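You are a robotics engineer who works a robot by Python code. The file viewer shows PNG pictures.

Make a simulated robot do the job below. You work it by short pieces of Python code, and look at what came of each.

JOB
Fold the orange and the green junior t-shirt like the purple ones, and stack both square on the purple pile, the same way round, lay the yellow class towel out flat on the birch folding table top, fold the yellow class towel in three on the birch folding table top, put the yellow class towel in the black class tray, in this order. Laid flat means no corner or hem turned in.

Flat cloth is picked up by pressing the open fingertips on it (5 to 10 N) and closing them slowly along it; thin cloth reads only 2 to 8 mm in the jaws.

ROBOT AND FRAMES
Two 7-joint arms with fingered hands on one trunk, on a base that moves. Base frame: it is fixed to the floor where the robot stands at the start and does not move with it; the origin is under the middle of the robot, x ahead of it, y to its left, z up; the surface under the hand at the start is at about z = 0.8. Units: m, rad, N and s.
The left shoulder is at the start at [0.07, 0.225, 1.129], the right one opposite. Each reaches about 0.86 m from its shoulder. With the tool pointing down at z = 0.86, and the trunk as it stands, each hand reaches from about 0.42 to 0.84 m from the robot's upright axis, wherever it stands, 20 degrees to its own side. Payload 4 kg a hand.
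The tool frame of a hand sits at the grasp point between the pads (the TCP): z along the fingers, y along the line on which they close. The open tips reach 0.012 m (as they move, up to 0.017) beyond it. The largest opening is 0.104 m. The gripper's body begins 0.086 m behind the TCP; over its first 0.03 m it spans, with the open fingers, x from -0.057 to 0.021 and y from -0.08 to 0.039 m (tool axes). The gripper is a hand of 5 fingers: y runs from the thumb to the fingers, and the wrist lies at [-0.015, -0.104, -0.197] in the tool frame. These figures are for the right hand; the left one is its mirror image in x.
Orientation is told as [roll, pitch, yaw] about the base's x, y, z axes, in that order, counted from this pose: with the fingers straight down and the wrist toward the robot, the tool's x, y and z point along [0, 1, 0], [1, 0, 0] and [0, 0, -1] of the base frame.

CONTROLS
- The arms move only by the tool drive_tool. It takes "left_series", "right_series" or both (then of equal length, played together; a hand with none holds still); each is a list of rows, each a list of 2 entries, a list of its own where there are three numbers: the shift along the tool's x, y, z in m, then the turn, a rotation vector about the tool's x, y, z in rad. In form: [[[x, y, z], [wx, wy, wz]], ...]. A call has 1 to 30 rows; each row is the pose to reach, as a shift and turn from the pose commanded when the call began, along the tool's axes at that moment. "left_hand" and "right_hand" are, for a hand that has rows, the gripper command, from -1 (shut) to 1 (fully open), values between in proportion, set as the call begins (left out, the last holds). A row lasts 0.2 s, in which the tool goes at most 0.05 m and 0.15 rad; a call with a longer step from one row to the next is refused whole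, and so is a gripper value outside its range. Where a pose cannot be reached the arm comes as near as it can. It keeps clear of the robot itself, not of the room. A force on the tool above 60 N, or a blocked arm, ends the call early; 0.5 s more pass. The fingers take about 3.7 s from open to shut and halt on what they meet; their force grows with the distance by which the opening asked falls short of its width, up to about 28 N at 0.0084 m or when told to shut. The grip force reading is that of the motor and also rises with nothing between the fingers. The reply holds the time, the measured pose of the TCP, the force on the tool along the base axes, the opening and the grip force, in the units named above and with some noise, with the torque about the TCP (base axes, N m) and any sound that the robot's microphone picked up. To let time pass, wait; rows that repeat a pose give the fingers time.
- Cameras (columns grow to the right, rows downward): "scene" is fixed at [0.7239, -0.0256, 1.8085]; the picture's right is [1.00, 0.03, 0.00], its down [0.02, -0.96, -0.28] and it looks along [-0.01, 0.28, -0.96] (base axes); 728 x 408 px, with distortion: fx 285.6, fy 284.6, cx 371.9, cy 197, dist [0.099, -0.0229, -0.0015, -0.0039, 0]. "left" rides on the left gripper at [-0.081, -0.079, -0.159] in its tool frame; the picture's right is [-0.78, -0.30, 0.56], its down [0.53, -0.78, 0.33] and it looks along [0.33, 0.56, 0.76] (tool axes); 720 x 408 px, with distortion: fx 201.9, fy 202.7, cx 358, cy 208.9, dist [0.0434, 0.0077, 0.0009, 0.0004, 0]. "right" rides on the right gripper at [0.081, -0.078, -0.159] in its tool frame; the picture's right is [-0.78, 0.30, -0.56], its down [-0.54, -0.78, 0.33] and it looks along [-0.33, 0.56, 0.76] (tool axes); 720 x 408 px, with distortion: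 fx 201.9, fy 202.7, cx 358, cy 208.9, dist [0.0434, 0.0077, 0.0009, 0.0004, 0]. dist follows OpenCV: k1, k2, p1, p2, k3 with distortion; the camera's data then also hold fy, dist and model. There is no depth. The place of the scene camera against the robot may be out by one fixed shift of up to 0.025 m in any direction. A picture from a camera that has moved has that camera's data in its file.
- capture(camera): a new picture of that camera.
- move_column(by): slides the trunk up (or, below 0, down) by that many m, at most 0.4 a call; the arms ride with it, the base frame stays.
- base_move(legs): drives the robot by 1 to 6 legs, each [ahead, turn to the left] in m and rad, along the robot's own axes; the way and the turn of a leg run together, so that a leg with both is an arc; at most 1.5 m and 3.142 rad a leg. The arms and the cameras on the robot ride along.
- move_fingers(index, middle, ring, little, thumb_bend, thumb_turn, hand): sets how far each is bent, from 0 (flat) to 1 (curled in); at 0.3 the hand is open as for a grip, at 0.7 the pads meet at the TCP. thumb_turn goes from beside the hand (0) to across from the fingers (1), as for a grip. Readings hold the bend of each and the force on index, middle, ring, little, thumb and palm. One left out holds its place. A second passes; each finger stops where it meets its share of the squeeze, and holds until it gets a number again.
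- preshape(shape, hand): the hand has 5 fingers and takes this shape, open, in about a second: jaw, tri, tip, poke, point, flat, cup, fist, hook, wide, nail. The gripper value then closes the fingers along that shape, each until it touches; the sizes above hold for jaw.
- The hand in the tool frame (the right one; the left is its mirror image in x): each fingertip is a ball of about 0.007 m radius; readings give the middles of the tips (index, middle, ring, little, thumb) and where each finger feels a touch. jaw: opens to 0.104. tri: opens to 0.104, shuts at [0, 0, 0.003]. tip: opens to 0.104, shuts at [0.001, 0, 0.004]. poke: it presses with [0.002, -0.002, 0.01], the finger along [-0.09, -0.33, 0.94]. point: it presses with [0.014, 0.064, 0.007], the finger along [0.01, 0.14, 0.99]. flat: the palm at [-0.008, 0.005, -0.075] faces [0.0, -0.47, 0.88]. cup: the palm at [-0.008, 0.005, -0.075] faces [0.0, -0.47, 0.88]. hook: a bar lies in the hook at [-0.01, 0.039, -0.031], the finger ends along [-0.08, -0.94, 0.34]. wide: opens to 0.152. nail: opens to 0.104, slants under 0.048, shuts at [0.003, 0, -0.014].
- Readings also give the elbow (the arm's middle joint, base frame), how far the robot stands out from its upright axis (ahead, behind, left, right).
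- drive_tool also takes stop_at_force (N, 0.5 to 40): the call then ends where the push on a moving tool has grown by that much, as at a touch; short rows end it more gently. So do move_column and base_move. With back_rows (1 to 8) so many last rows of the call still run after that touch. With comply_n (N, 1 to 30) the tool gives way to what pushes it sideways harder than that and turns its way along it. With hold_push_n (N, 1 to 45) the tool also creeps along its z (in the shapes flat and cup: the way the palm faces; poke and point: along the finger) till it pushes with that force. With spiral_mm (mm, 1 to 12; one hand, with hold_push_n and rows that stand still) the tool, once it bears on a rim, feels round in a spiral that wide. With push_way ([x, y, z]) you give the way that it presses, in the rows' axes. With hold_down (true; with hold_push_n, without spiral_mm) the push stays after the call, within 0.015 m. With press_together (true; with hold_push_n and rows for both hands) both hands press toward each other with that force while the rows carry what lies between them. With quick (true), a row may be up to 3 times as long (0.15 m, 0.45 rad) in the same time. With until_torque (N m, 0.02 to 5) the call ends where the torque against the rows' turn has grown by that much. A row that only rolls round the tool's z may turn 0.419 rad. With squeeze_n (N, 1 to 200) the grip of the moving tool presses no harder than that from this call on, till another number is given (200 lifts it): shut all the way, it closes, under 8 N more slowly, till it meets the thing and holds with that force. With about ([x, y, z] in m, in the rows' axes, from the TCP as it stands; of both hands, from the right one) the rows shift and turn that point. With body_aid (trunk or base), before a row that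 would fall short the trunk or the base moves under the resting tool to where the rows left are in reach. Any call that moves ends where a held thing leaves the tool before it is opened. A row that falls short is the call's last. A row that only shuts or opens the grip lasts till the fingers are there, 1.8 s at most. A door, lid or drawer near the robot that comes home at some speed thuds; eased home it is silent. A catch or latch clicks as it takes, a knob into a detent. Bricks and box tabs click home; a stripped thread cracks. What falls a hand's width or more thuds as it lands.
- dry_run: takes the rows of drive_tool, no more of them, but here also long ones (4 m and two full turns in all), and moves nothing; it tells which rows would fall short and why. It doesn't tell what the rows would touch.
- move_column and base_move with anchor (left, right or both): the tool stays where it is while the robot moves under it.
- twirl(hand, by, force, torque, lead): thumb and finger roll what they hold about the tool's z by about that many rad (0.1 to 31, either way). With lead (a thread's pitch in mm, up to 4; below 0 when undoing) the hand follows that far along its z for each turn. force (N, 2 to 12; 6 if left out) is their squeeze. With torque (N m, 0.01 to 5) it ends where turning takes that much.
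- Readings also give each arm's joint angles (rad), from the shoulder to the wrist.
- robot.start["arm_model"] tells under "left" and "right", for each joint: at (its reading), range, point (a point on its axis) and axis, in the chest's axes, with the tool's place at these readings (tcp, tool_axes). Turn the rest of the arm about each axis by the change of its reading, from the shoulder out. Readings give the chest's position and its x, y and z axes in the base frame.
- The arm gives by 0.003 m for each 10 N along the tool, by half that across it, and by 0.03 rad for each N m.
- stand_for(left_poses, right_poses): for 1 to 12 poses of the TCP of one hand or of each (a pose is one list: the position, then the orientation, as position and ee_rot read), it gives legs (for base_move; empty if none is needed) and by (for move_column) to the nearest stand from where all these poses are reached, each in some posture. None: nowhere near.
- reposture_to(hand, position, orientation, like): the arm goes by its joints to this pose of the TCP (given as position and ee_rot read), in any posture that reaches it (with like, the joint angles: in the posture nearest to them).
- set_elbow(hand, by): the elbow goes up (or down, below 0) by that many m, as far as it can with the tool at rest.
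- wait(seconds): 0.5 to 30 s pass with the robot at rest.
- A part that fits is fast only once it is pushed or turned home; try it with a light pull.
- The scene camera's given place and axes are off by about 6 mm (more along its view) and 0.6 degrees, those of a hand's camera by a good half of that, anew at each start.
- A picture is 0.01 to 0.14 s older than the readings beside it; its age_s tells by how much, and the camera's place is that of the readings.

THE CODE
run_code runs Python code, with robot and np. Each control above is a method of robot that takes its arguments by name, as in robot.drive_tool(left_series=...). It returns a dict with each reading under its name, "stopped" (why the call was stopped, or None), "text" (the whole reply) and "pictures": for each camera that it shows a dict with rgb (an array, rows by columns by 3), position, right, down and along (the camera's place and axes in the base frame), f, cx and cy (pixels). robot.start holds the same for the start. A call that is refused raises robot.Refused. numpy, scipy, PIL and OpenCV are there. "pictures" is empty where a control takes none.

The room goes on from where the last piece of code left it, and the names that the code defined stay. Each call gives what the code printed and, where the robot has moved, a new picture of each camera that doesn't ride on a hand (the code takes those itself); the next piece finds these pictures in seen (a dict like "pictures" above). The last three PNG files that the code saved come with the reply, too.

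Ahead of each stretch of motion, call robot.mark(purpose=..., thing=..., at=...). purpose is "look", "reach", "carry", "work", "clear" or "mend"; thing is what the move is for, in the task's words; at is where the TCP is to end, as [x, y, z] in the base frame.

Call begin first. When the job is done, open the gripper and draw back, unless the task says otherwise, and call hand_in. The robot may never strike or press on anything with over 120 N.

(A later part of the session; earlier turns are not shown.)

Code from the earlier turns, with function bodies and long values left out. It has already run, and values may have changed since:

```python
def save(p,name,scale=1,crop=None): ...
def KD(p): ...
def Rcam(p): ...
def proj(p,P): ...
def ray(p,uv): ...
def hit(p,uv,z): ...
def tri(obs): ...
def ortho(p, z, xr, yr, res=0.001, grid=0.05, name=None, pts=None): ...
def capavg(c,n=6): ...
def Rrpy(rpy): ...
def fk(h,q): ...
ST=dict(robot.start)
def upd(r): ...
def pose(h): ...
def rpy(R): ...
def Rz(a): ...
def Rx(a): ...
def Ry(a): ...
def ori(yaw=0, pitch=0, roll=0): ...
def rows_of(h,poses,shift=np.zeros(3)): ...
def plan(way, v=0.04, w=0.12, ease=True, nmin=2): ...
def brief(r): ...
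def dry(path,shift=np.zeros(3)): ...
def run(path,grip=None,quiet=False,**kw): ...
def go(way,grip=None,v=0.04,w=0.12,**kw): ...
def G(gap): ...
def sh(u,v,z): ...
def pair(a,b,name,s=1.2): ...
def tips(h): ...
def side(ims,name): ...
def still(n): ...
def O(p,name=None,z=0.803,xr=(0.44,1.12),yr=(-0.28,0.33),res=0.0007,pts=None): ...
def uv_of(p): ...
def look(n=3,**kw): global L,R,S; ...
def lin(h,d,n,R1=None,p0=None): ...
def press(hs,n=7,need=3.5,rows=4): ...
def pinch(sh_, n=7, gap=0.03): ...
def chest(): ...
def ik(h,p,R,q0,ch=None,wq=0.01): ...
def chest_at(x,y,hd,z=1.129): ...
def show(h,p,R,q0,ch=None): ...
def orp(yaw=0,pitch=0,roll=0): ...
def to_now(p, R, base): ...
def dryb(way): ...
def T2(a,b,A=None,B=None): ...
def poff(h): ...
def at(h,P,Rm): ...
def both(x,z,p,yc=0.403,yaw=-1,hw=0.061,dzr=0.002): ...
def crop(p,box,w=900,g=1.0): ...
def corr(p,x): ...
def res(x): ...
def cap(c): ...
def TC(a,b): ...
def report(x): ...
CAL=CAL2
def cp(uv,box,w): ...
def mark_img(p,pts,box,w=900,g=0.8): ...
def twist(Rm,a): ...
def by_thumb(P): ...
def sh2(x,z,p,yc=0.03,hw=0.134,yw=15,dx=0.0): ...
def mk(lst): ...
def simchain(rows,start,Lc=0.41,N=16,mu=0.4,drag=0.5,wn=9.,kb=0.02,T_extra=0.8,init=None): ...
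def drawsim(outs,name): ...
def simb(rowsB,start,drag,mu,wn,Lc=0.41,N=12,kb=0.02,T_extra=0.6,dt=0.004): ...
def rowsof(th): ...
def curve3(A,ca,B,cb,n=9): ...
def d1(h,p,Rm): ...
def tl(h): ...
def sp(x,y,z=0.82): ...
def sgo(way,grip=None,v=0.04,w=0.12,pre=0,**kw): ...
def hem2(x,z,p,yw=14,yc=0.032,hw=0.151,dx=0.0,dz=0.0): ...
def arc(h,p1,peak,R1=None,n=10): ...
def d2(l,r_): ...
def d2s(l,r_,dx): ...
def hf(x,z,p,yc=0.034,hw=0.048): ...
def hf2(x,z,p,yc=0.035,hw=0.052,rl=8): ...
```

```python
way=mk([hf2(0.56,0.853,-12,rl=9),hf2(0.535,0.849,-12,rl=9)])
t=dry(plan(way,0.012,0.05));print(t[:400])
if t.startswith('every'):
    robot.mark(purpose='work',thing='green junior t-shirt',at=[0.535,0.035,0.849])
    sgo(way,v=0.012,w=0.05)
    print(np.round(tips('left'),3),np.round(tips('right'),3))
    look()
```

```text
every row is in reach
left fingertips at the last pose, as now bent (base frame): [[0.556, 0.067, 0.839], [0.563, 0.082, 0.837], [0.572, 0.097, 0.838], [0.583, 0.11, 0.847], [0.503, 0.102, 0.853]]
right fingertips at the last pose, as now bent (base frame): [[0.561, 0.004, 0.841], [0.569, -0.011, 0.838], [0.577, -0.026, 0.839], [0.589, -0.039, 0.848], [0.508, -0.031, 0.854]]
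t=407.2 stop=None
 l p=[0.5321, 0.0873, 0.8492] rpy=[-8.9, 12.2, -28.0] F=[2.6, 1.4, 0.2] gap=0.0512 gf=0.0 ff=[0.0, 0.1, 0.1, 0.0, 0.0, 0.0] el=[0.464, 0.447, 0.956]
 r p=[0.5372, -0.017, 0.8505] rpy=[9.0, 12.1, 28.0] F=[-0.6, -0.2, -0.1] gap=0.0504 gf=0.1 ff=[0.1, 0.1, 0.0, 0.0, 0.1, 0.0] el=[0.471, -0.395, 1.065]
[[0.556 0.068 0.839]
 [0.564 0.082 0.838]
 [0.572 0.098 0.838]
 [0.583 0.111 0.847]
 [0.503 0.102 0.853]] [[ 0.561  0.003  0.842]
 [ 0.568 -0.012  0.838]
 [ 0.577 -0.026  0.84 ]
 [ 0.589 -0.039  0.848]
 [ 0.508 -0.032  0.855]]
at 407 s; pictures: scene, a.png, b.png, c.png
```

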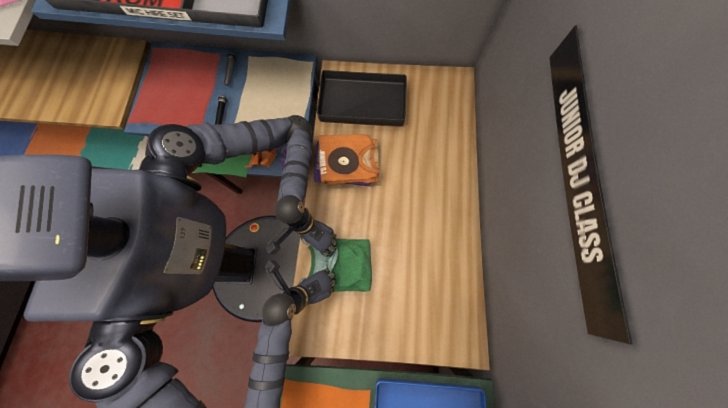

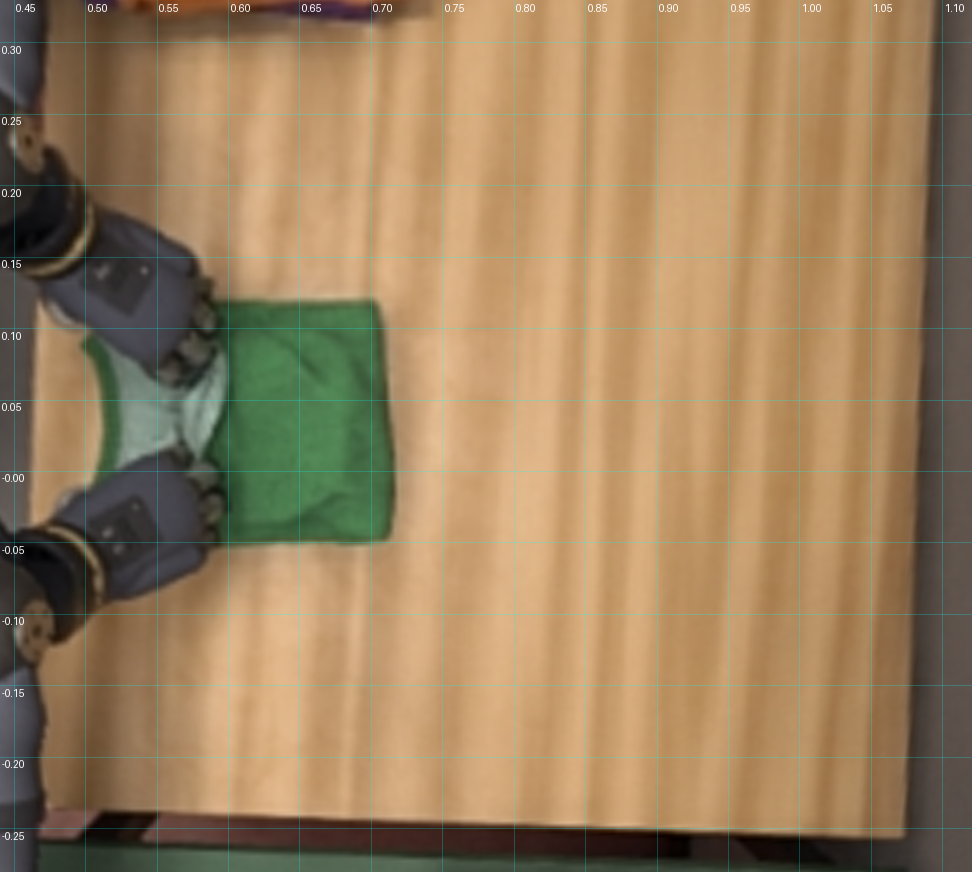

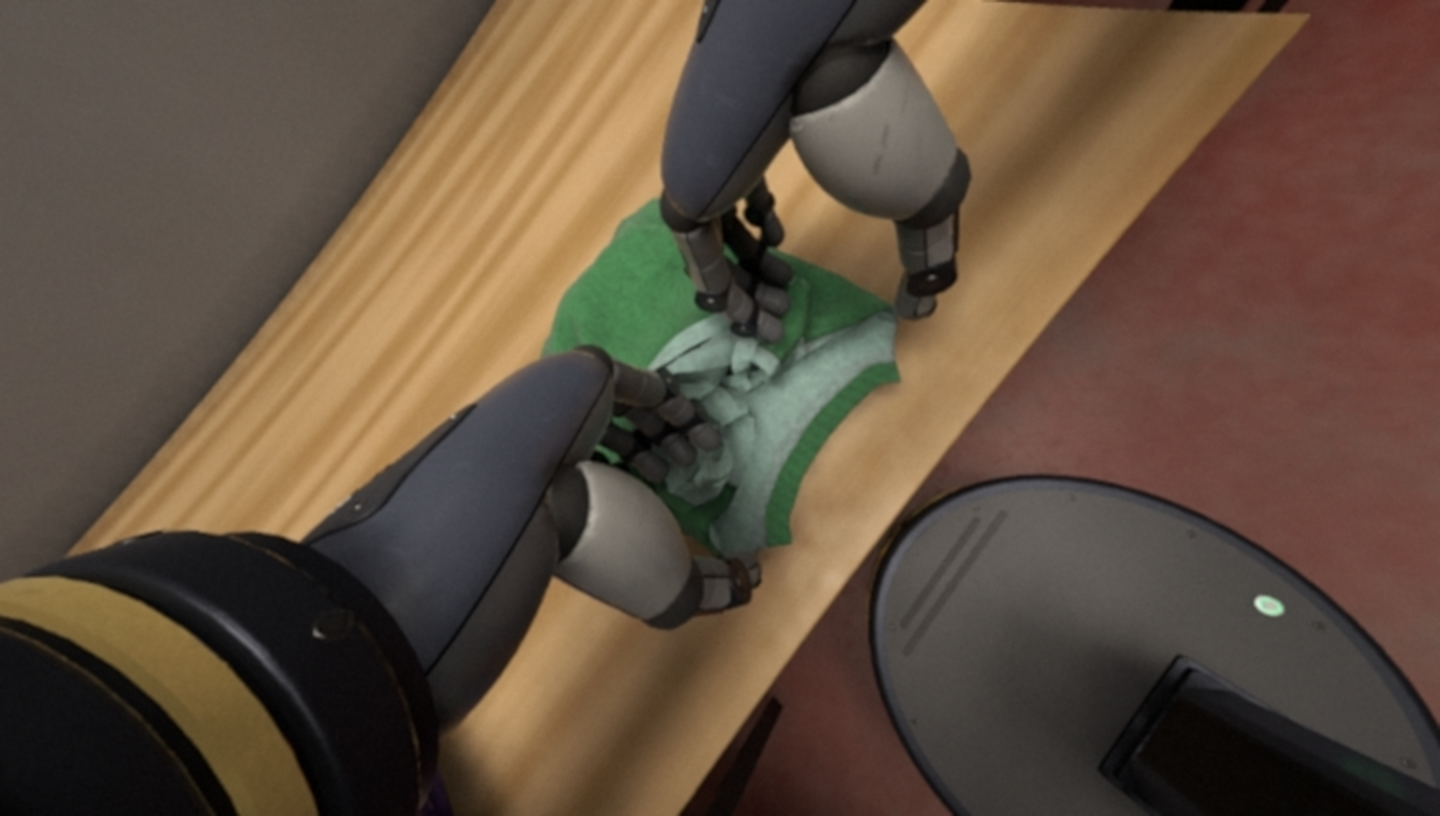

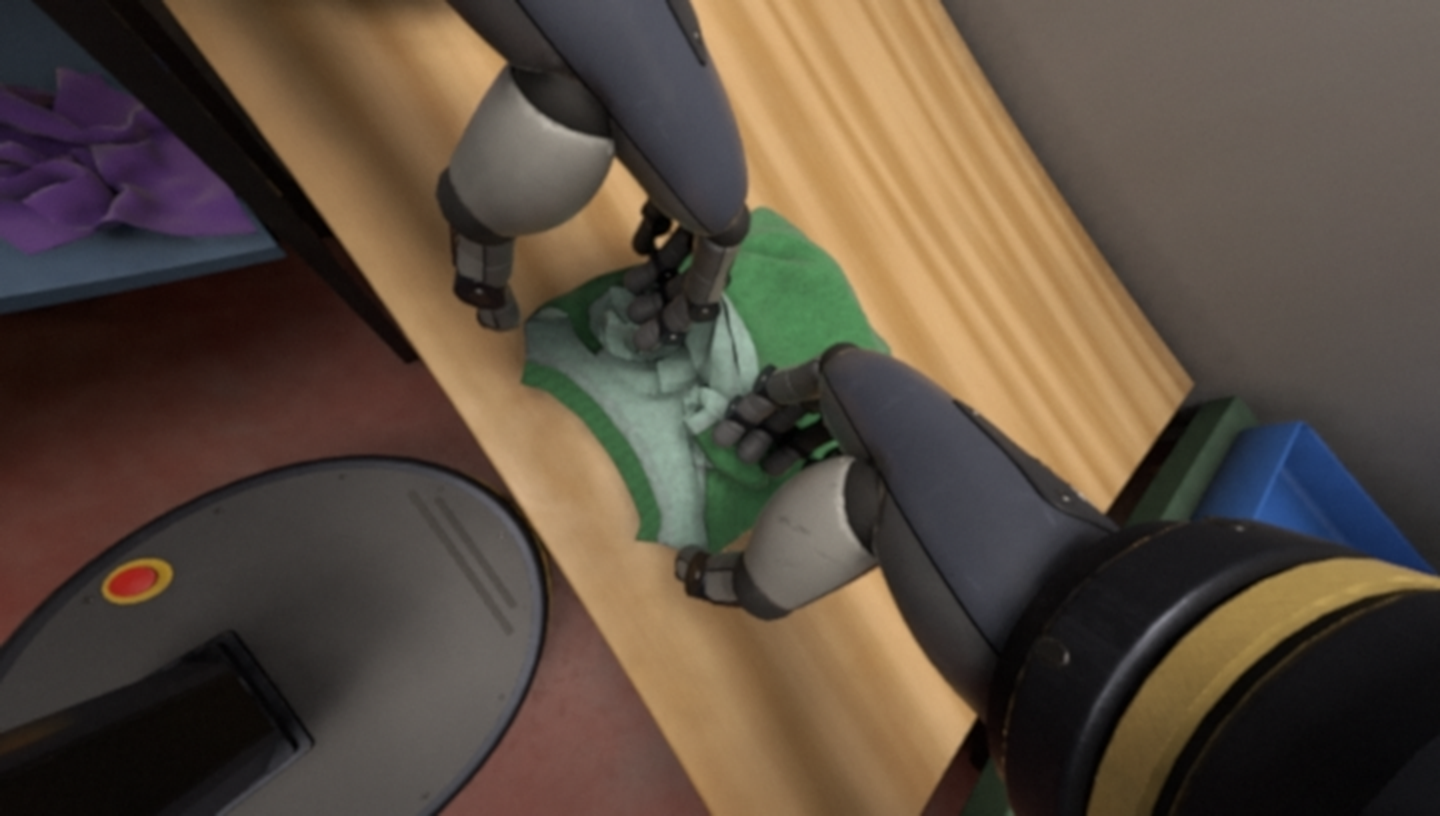

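```python
way=mk([hf2(0.517,0.843,-12,rl=9),hf2(0.492,0.837,-12,rl=9)])
t=dry(plan(way,0.012,0.05));print(t[:400])
if t.startswith('every'):
    robot.mark(purpose='work',thing='green junior t-shirt',at=[0.492,0.035,0.837])
    sgo(way,v=0.012,w=0.05)
    print(np.round(tips('left'),3),np.round(tips('right'),3))
    look(xr=(0.38,0.80),yr=(-0.15,0.22),res=0.0005)
```

```text
every row is in reach
left fingertips at the last pose, as now bent (base frame): [[0.513, 0.066, 0.827], [0.521, 0.081, 0.825], [0.529, 0.097, 0.826], [0.54, 0.11, 0.835], [0.46, 0.102, 0.841]]
right fingertips at the last pose, as now bent (base frame): [[0.519, 0.004, 0.828], [0.526, -0.011, 0.826], [0.534, -0.026, 0.827], [0.547, -0.039, 0.835], [0.465, -0.031, 0.842]]
t=408.8 stop=None
 l p=[0.4892, 0.0864, 0.8367] rpy=[-9.3, 12.0, -28.1] F=[1.4, 2.2, 1.2] gap=0.0512 gf=0.0 ff=[0.1, 0.0, 0.0, 0.1, 0.0, 0.1] el=[0.45, 0.449, 0.941]
 r p=[0.4944, -0.0167, 0.8378] rpy=[9.0, 12.2, 28.0] F=[0.3, 0.0, -0.3] gap=0.0504 gf=0.0 ff=[0.0, 0.0, 0.0, 0.0, 0.0, 0.1] el=[0.467, -0.396, 1.054]
[[0.513 0.067 0.827]
 [0.521 0.081 0.826]
 [0.529 0.097 0.826]
 [0.54  0.11  0.835]
 [0.46  0.101 0.84 ]] [[ 0.518  0.003  0.829]
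 [ 0.525 -0.011  0.825]
 [ 0.534 -0.026  0.827]
 [ 0.546 -0.038  0.835]
 [ 0.465 -0.031  0.842]]
at 409 s; pictures: scene, a.png, b.png, c.png
```

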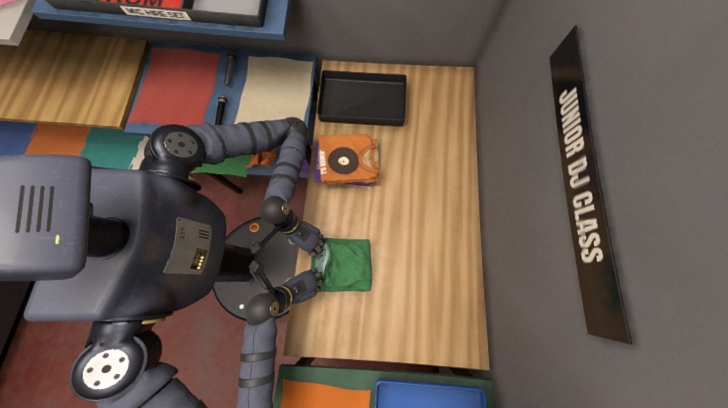

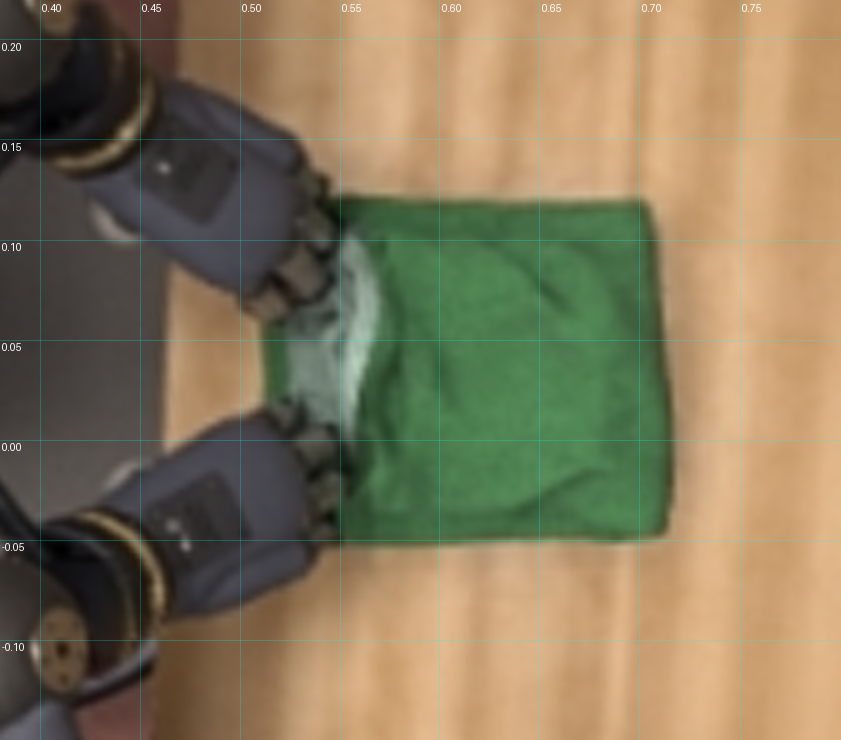

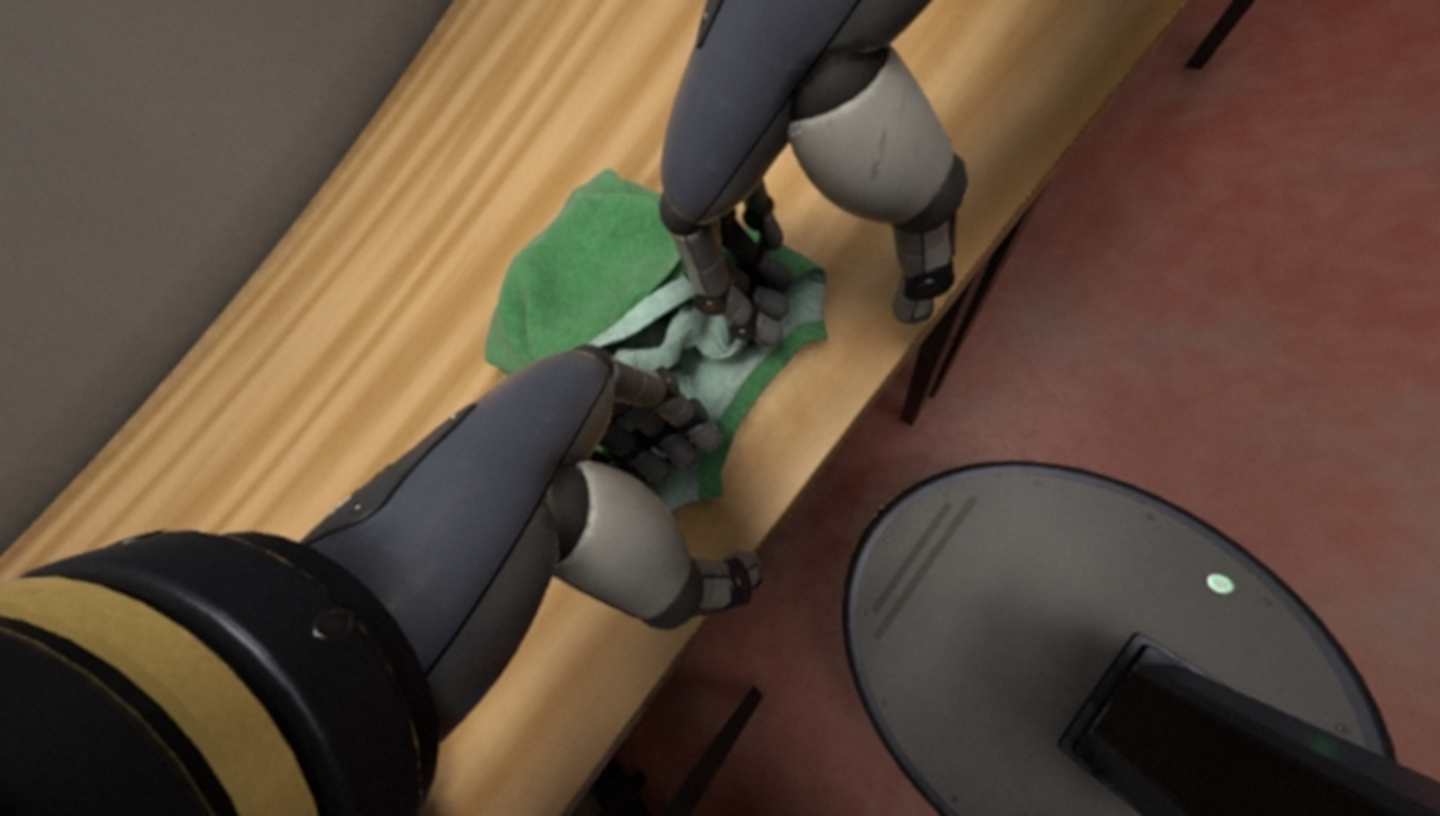

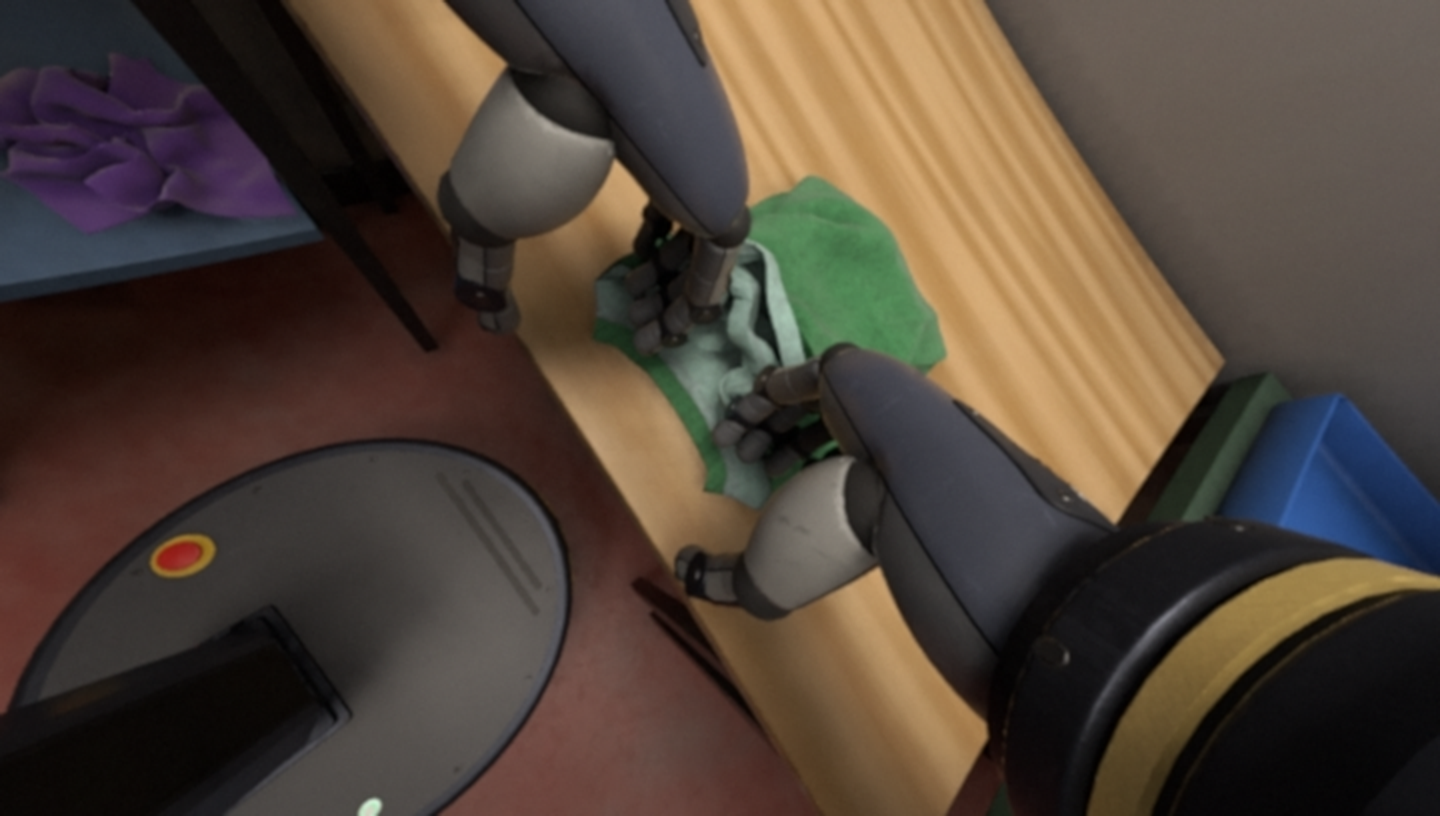

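```python
robot.mark(purpose='reach',thing='green junior t-shirt',at=[0.55,0.035,0.895])
sgo(mk([hf2(0.474,0.837,-12,rl=9),hf2(0.468,0.865,-12,rl=9),hf2(0.50,0.893,-10,rl=9)]),v=0.02,w=0.05)
look(xr=(0.38,0.80),yr=(-0.15,0.22),res=0.0005)
```

```text
NOT RUN right hand would fall short: row 3, 4, 5 (row 3: joint 4 at its end (1 is at the shoulder); short by 0.017 m and 0.0 rad; another posture of the arm reaches the last pose; with body_aid the robot looks for a place from which the rows are in reach)
left fingertips at the last pose, as now bent (base frame): [[0.522, 0.067, 0.884], [0.529, 0.082, 0.883], [0.538, 0.097, 0.883], [0.549, 0.11, 0.892], [0.468, 0.102, 0.896]]
right fingertips at the last pose, as now bent (base frame): [[0.527, 0.004, 0.886], [0.535, -0.011, 0.883], [0.542, -0.026, 0.884], [0.555, -0.039, 0.893], [0.473, -0.032, 0.897]]
Traceback (most recent call last):
  File "code142", line 2, in <module>
    sgo(mk([hf2(0.474,0.837,-12,rl=9),hf2(0.468,0.865,-12,rl=9),hf2(0.50,0.893,-10,rl=9)]),v=0.02,w=0.05)
    ~~~^^^^^^^^^^^^^^^^^^^^^^^^^^^^^^^^^^^^^^^^^^^^^^^^^^^^^^^^^^^^^^^^^^^^^^^^^^^^^^^^^^^^^^^^^^^^^^^^^^
  File "code103", line 5, in sgo
    if not t.startswith('every'): print('NOT RUN',t);raise SystemError('dry')
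                                                     ^^^^^^^^^^^^^^^^^^^^^^^^
SystemError: dry
at 409 s; pictures: scene
```

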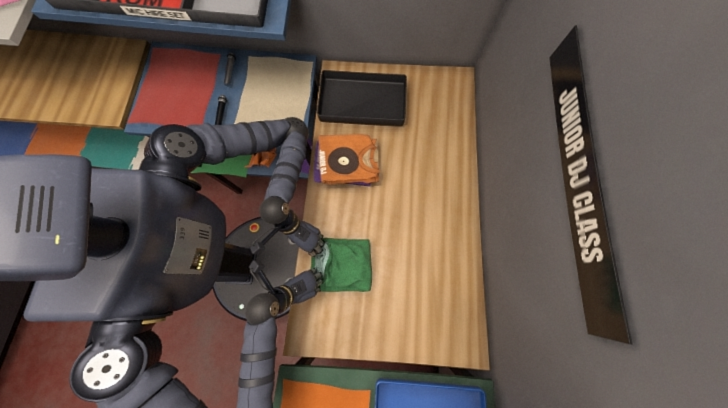

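```python
robot.mark(purpose='work',thing='green junior t-shirt',at=[0.49,0.035,0.837])
r=upd(robot.base_move(legs=[[-0.165,0]],anchor='both'));brief(r)
print({k:ST[k] for k in ST if 'base' in k or 'chest' in k})
robot.mark(purpose='reach',thing='green junior t-shirt',at=[0.50,0.035,0.893])
sgo(mk([hf2(0.474,0.837,-12,rl=9),hf2(0.470,0.865,-12,rl=9),hf2(0.49,0.893,-10,rl=9)]),v=0.02,w=0.05)
look(xr=(0.38,0.80),yr=(-0.15,0.22),res=0.0005)
```

```text
t=413.0 stop=None
 l p=[0.4884, 0.0864, 0.8369] rpy=[-9.0, 11.7, -28.2] F=[1.5, 1.8, -0.7] gap=0.0512 gf=0.1 ff=[0.0, 0.1, 0.0, 0.1, 0.0, 0.0] el=[0.322, 0.427, 0.971]
 r p=[0.4934, -0.017, 0.8375] rpy=[9.0, 12.2, 28.0] F=[-1.2, 0.1, 2.7] gap=0.0504 gf=0.0 ff=[0.1, 0.1, 0.0, 0.1, 0.0, 0.0] el=[0.33, -0.367, 1.067]
{'chest position': [0.0018, 0.0548, 1.129], 'chest axes': [[1.0, -0.0021, -0.0001], [0.0021, 1.0, 0.0], [0.0001, 0.0, 1.0]]}
t=414.6 stop=None
 l p=[0.4875, 0.0865, 0.8932] rpy=[-9.2, 10.3, -28.1] F=[-0.1, 0.8, 0.1] gap=0.0512 gf=0.0 ff=[0.0, 0.0, 0.1, 0.0, 0.0, 0.1] el=[0.334, 0.427, 0.991]
 r p=[0.4929, -0.017, 0.8939] rpy=[8.9, 10.2, 27.9] F=[-2.6, 1.4, -0.8] gap=0.0504 gf=0.0 ff=[0.0, 0.1, 0.0, 0.0, 0.0, 0.1] el=[0.329, -0.374, 1.089]
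at 415 s; pictures: scene, a.png, b.png, c.png
```

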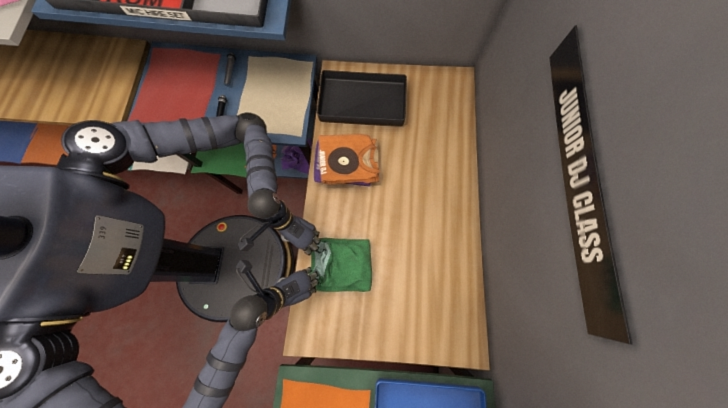

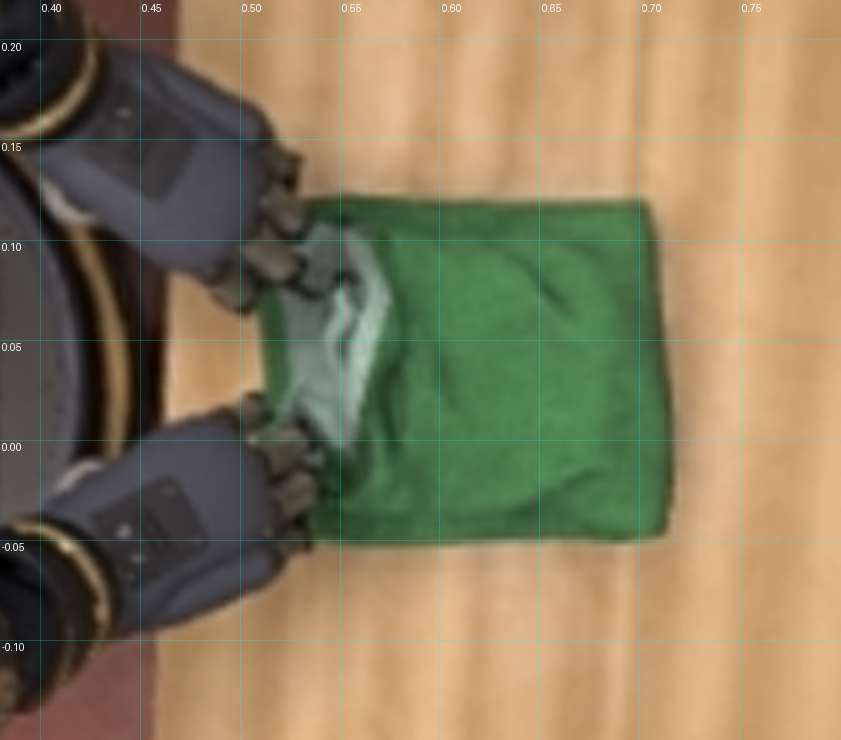

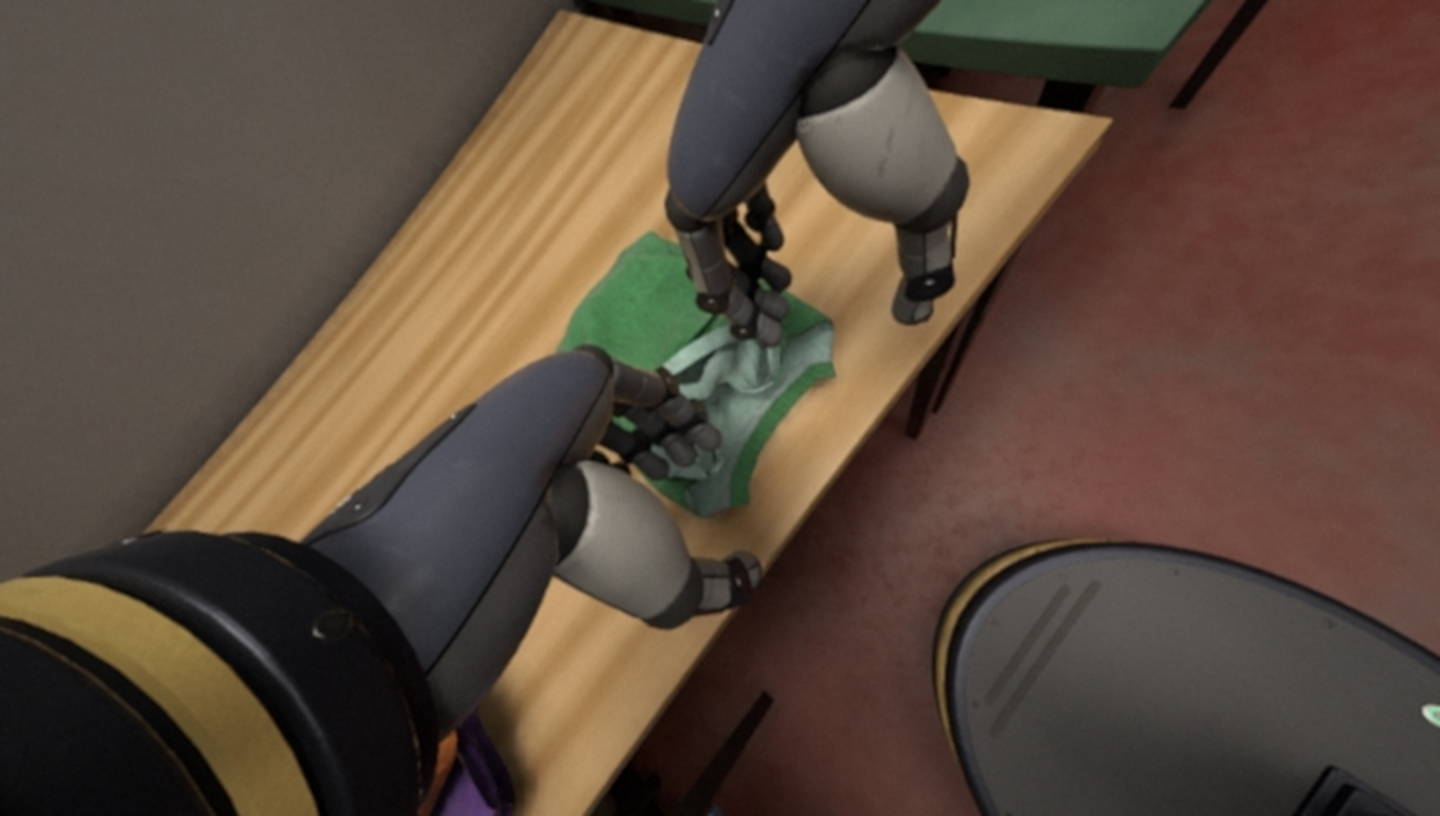

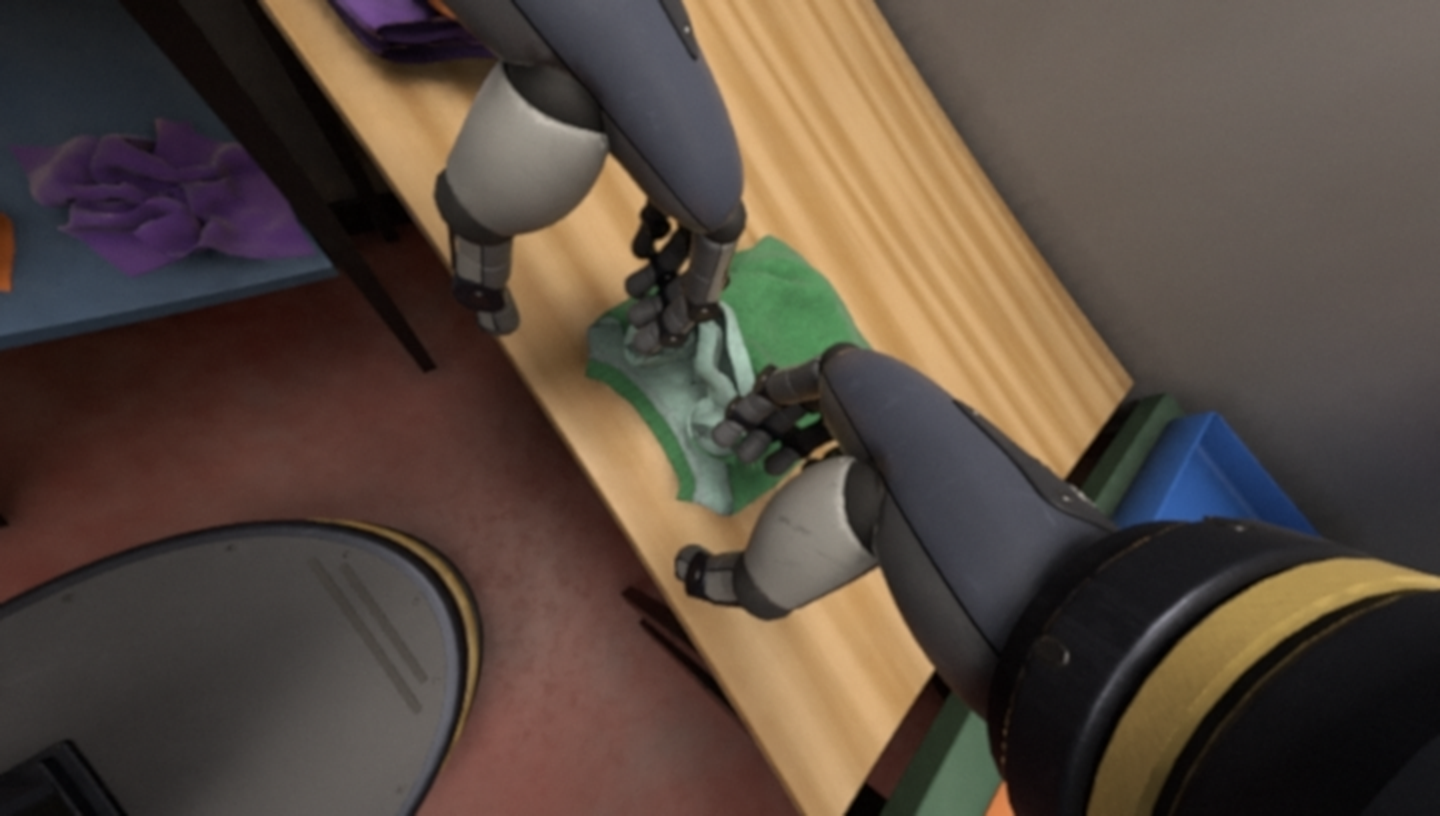

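```python
S=capavg('scene',8)
O(S,'a.png',z=0.83,xr=(0.44,0.80),yr=(0.26,0.56),res=0.0004)
O(S,'b.png',z=0.85,xr=(0.44,0.80),yr=(0.26,0.56),res=0.0004)
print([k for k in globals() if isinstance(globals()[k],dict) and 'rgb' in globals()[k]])
O(corr(robot.start['pictures']['scene'],CAL['scene']),'c.png',z=0.83,xr=(0.44,0.80),yr=(0.26,0.56),res=0.0004)
```

```text
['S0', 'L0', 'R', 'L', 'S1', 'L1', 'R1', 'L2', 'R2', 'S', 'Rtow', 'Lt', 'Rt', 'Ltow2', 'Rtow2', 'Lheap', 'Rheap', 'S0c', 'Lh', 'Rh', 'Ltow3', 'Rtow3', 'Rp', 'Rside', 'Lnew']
at 415 s; pictures: a.png, b.png, c.png
```

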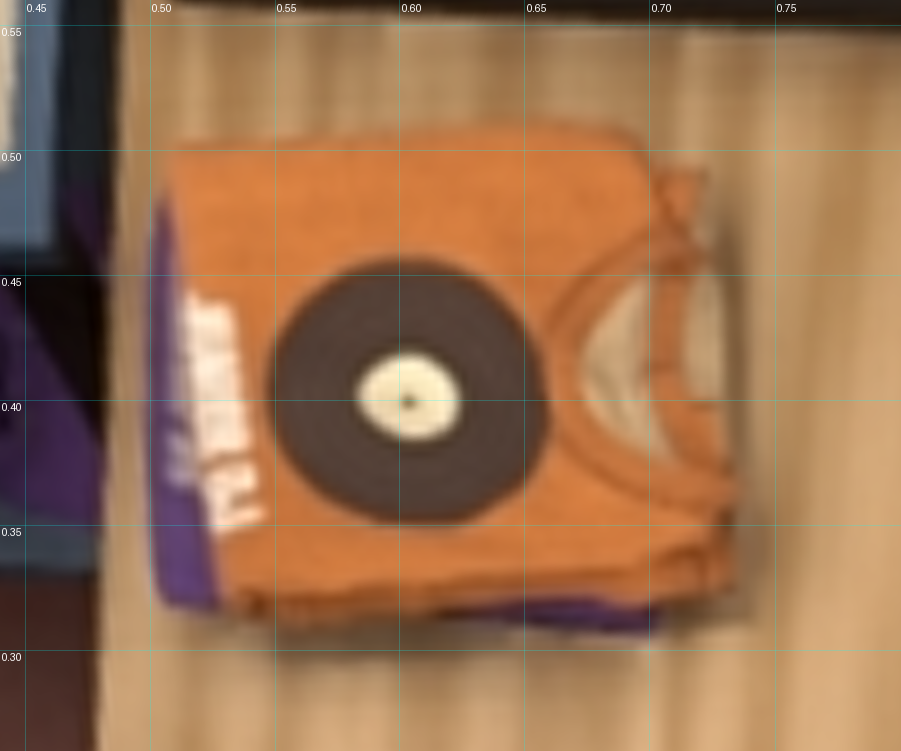

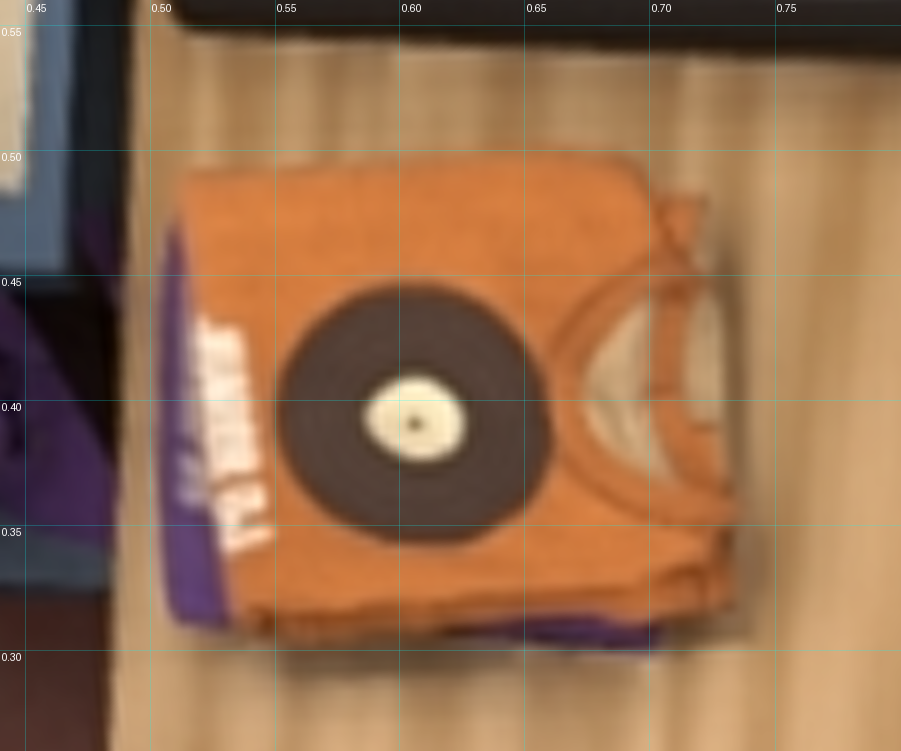

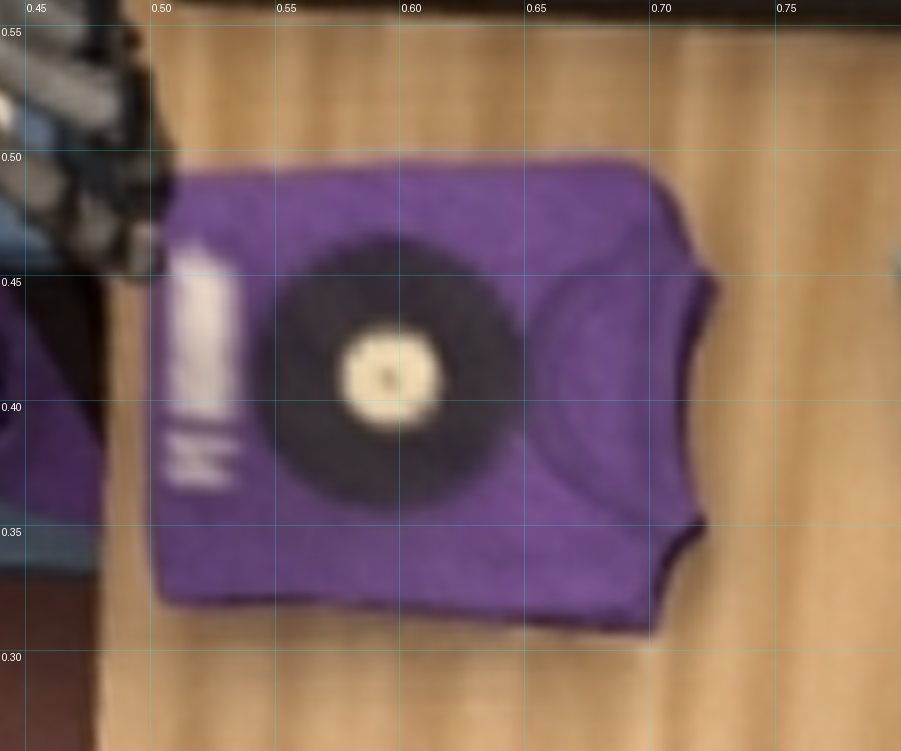

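```python
robot.mark(purpose='reach',thing='green junior t-shirt',at=[0.572,0.035,0.835])
sgo(mk([hf2(0.555,0.885,-12,rl=9),hf2(0.575,0.858,-12,rl=9),hf2(0.574,0.835,-12,rl=9)]),v=0.025,w=0.05,quiet=True)
robot.mark(purpose='carry',thing='green junior t-shirt',at=[0.455,0.035,0.834])
sgo(mk([hf2(0.455,0.833,-12,rl=9)]),v=0.014,w=0.05)
print(np.round(tips('left'),3),np.round(tips('right'),3))
look(xr=(0.33,0.75),yr=(-0.15,0.22),res=0.0005)
```

```text
t=419.4 stop=None
 l p=[0.4528, 0.0861, 0.8339] rpy=[-9.0, 11.5, -27.9] F=[2.7, 1.2, 3.8] gap=0.0502 gf=0.0 ff=[0.0, 0.1, 0.1, 0.0, 0.0, 0.0] el=[0.31, 0.436, 0.961]
 r p=[0.4571, -0.017, 0.8345] rpy=[9.1, 11.9, 28.0] F=[-0.4, -1.1, 0.3] gap=0.0507 gf=0.0 ff=[0.1, 0.0, 0.0, 0.0, 0.0, 0.0] el=[0.319, -0.379, 1.063]
[[0.477 0.066 0.825]
 [0.485 0.081 0.824]
 [0.493 0.097 0.823]
 [0.504 0.11  0.832]
 [0.423 0.101 0.837]] [[ 0.481  0.003  0.826]
 [ 0.488 -0.012  0.822]
 [ 0.497 -0.026  0.824]
 [ 0.509 -0.039  0.832]
 [ 0.428 -0.032  0.839]]
at 420 s; pictures: scene, a.png, b.png, c.png
```

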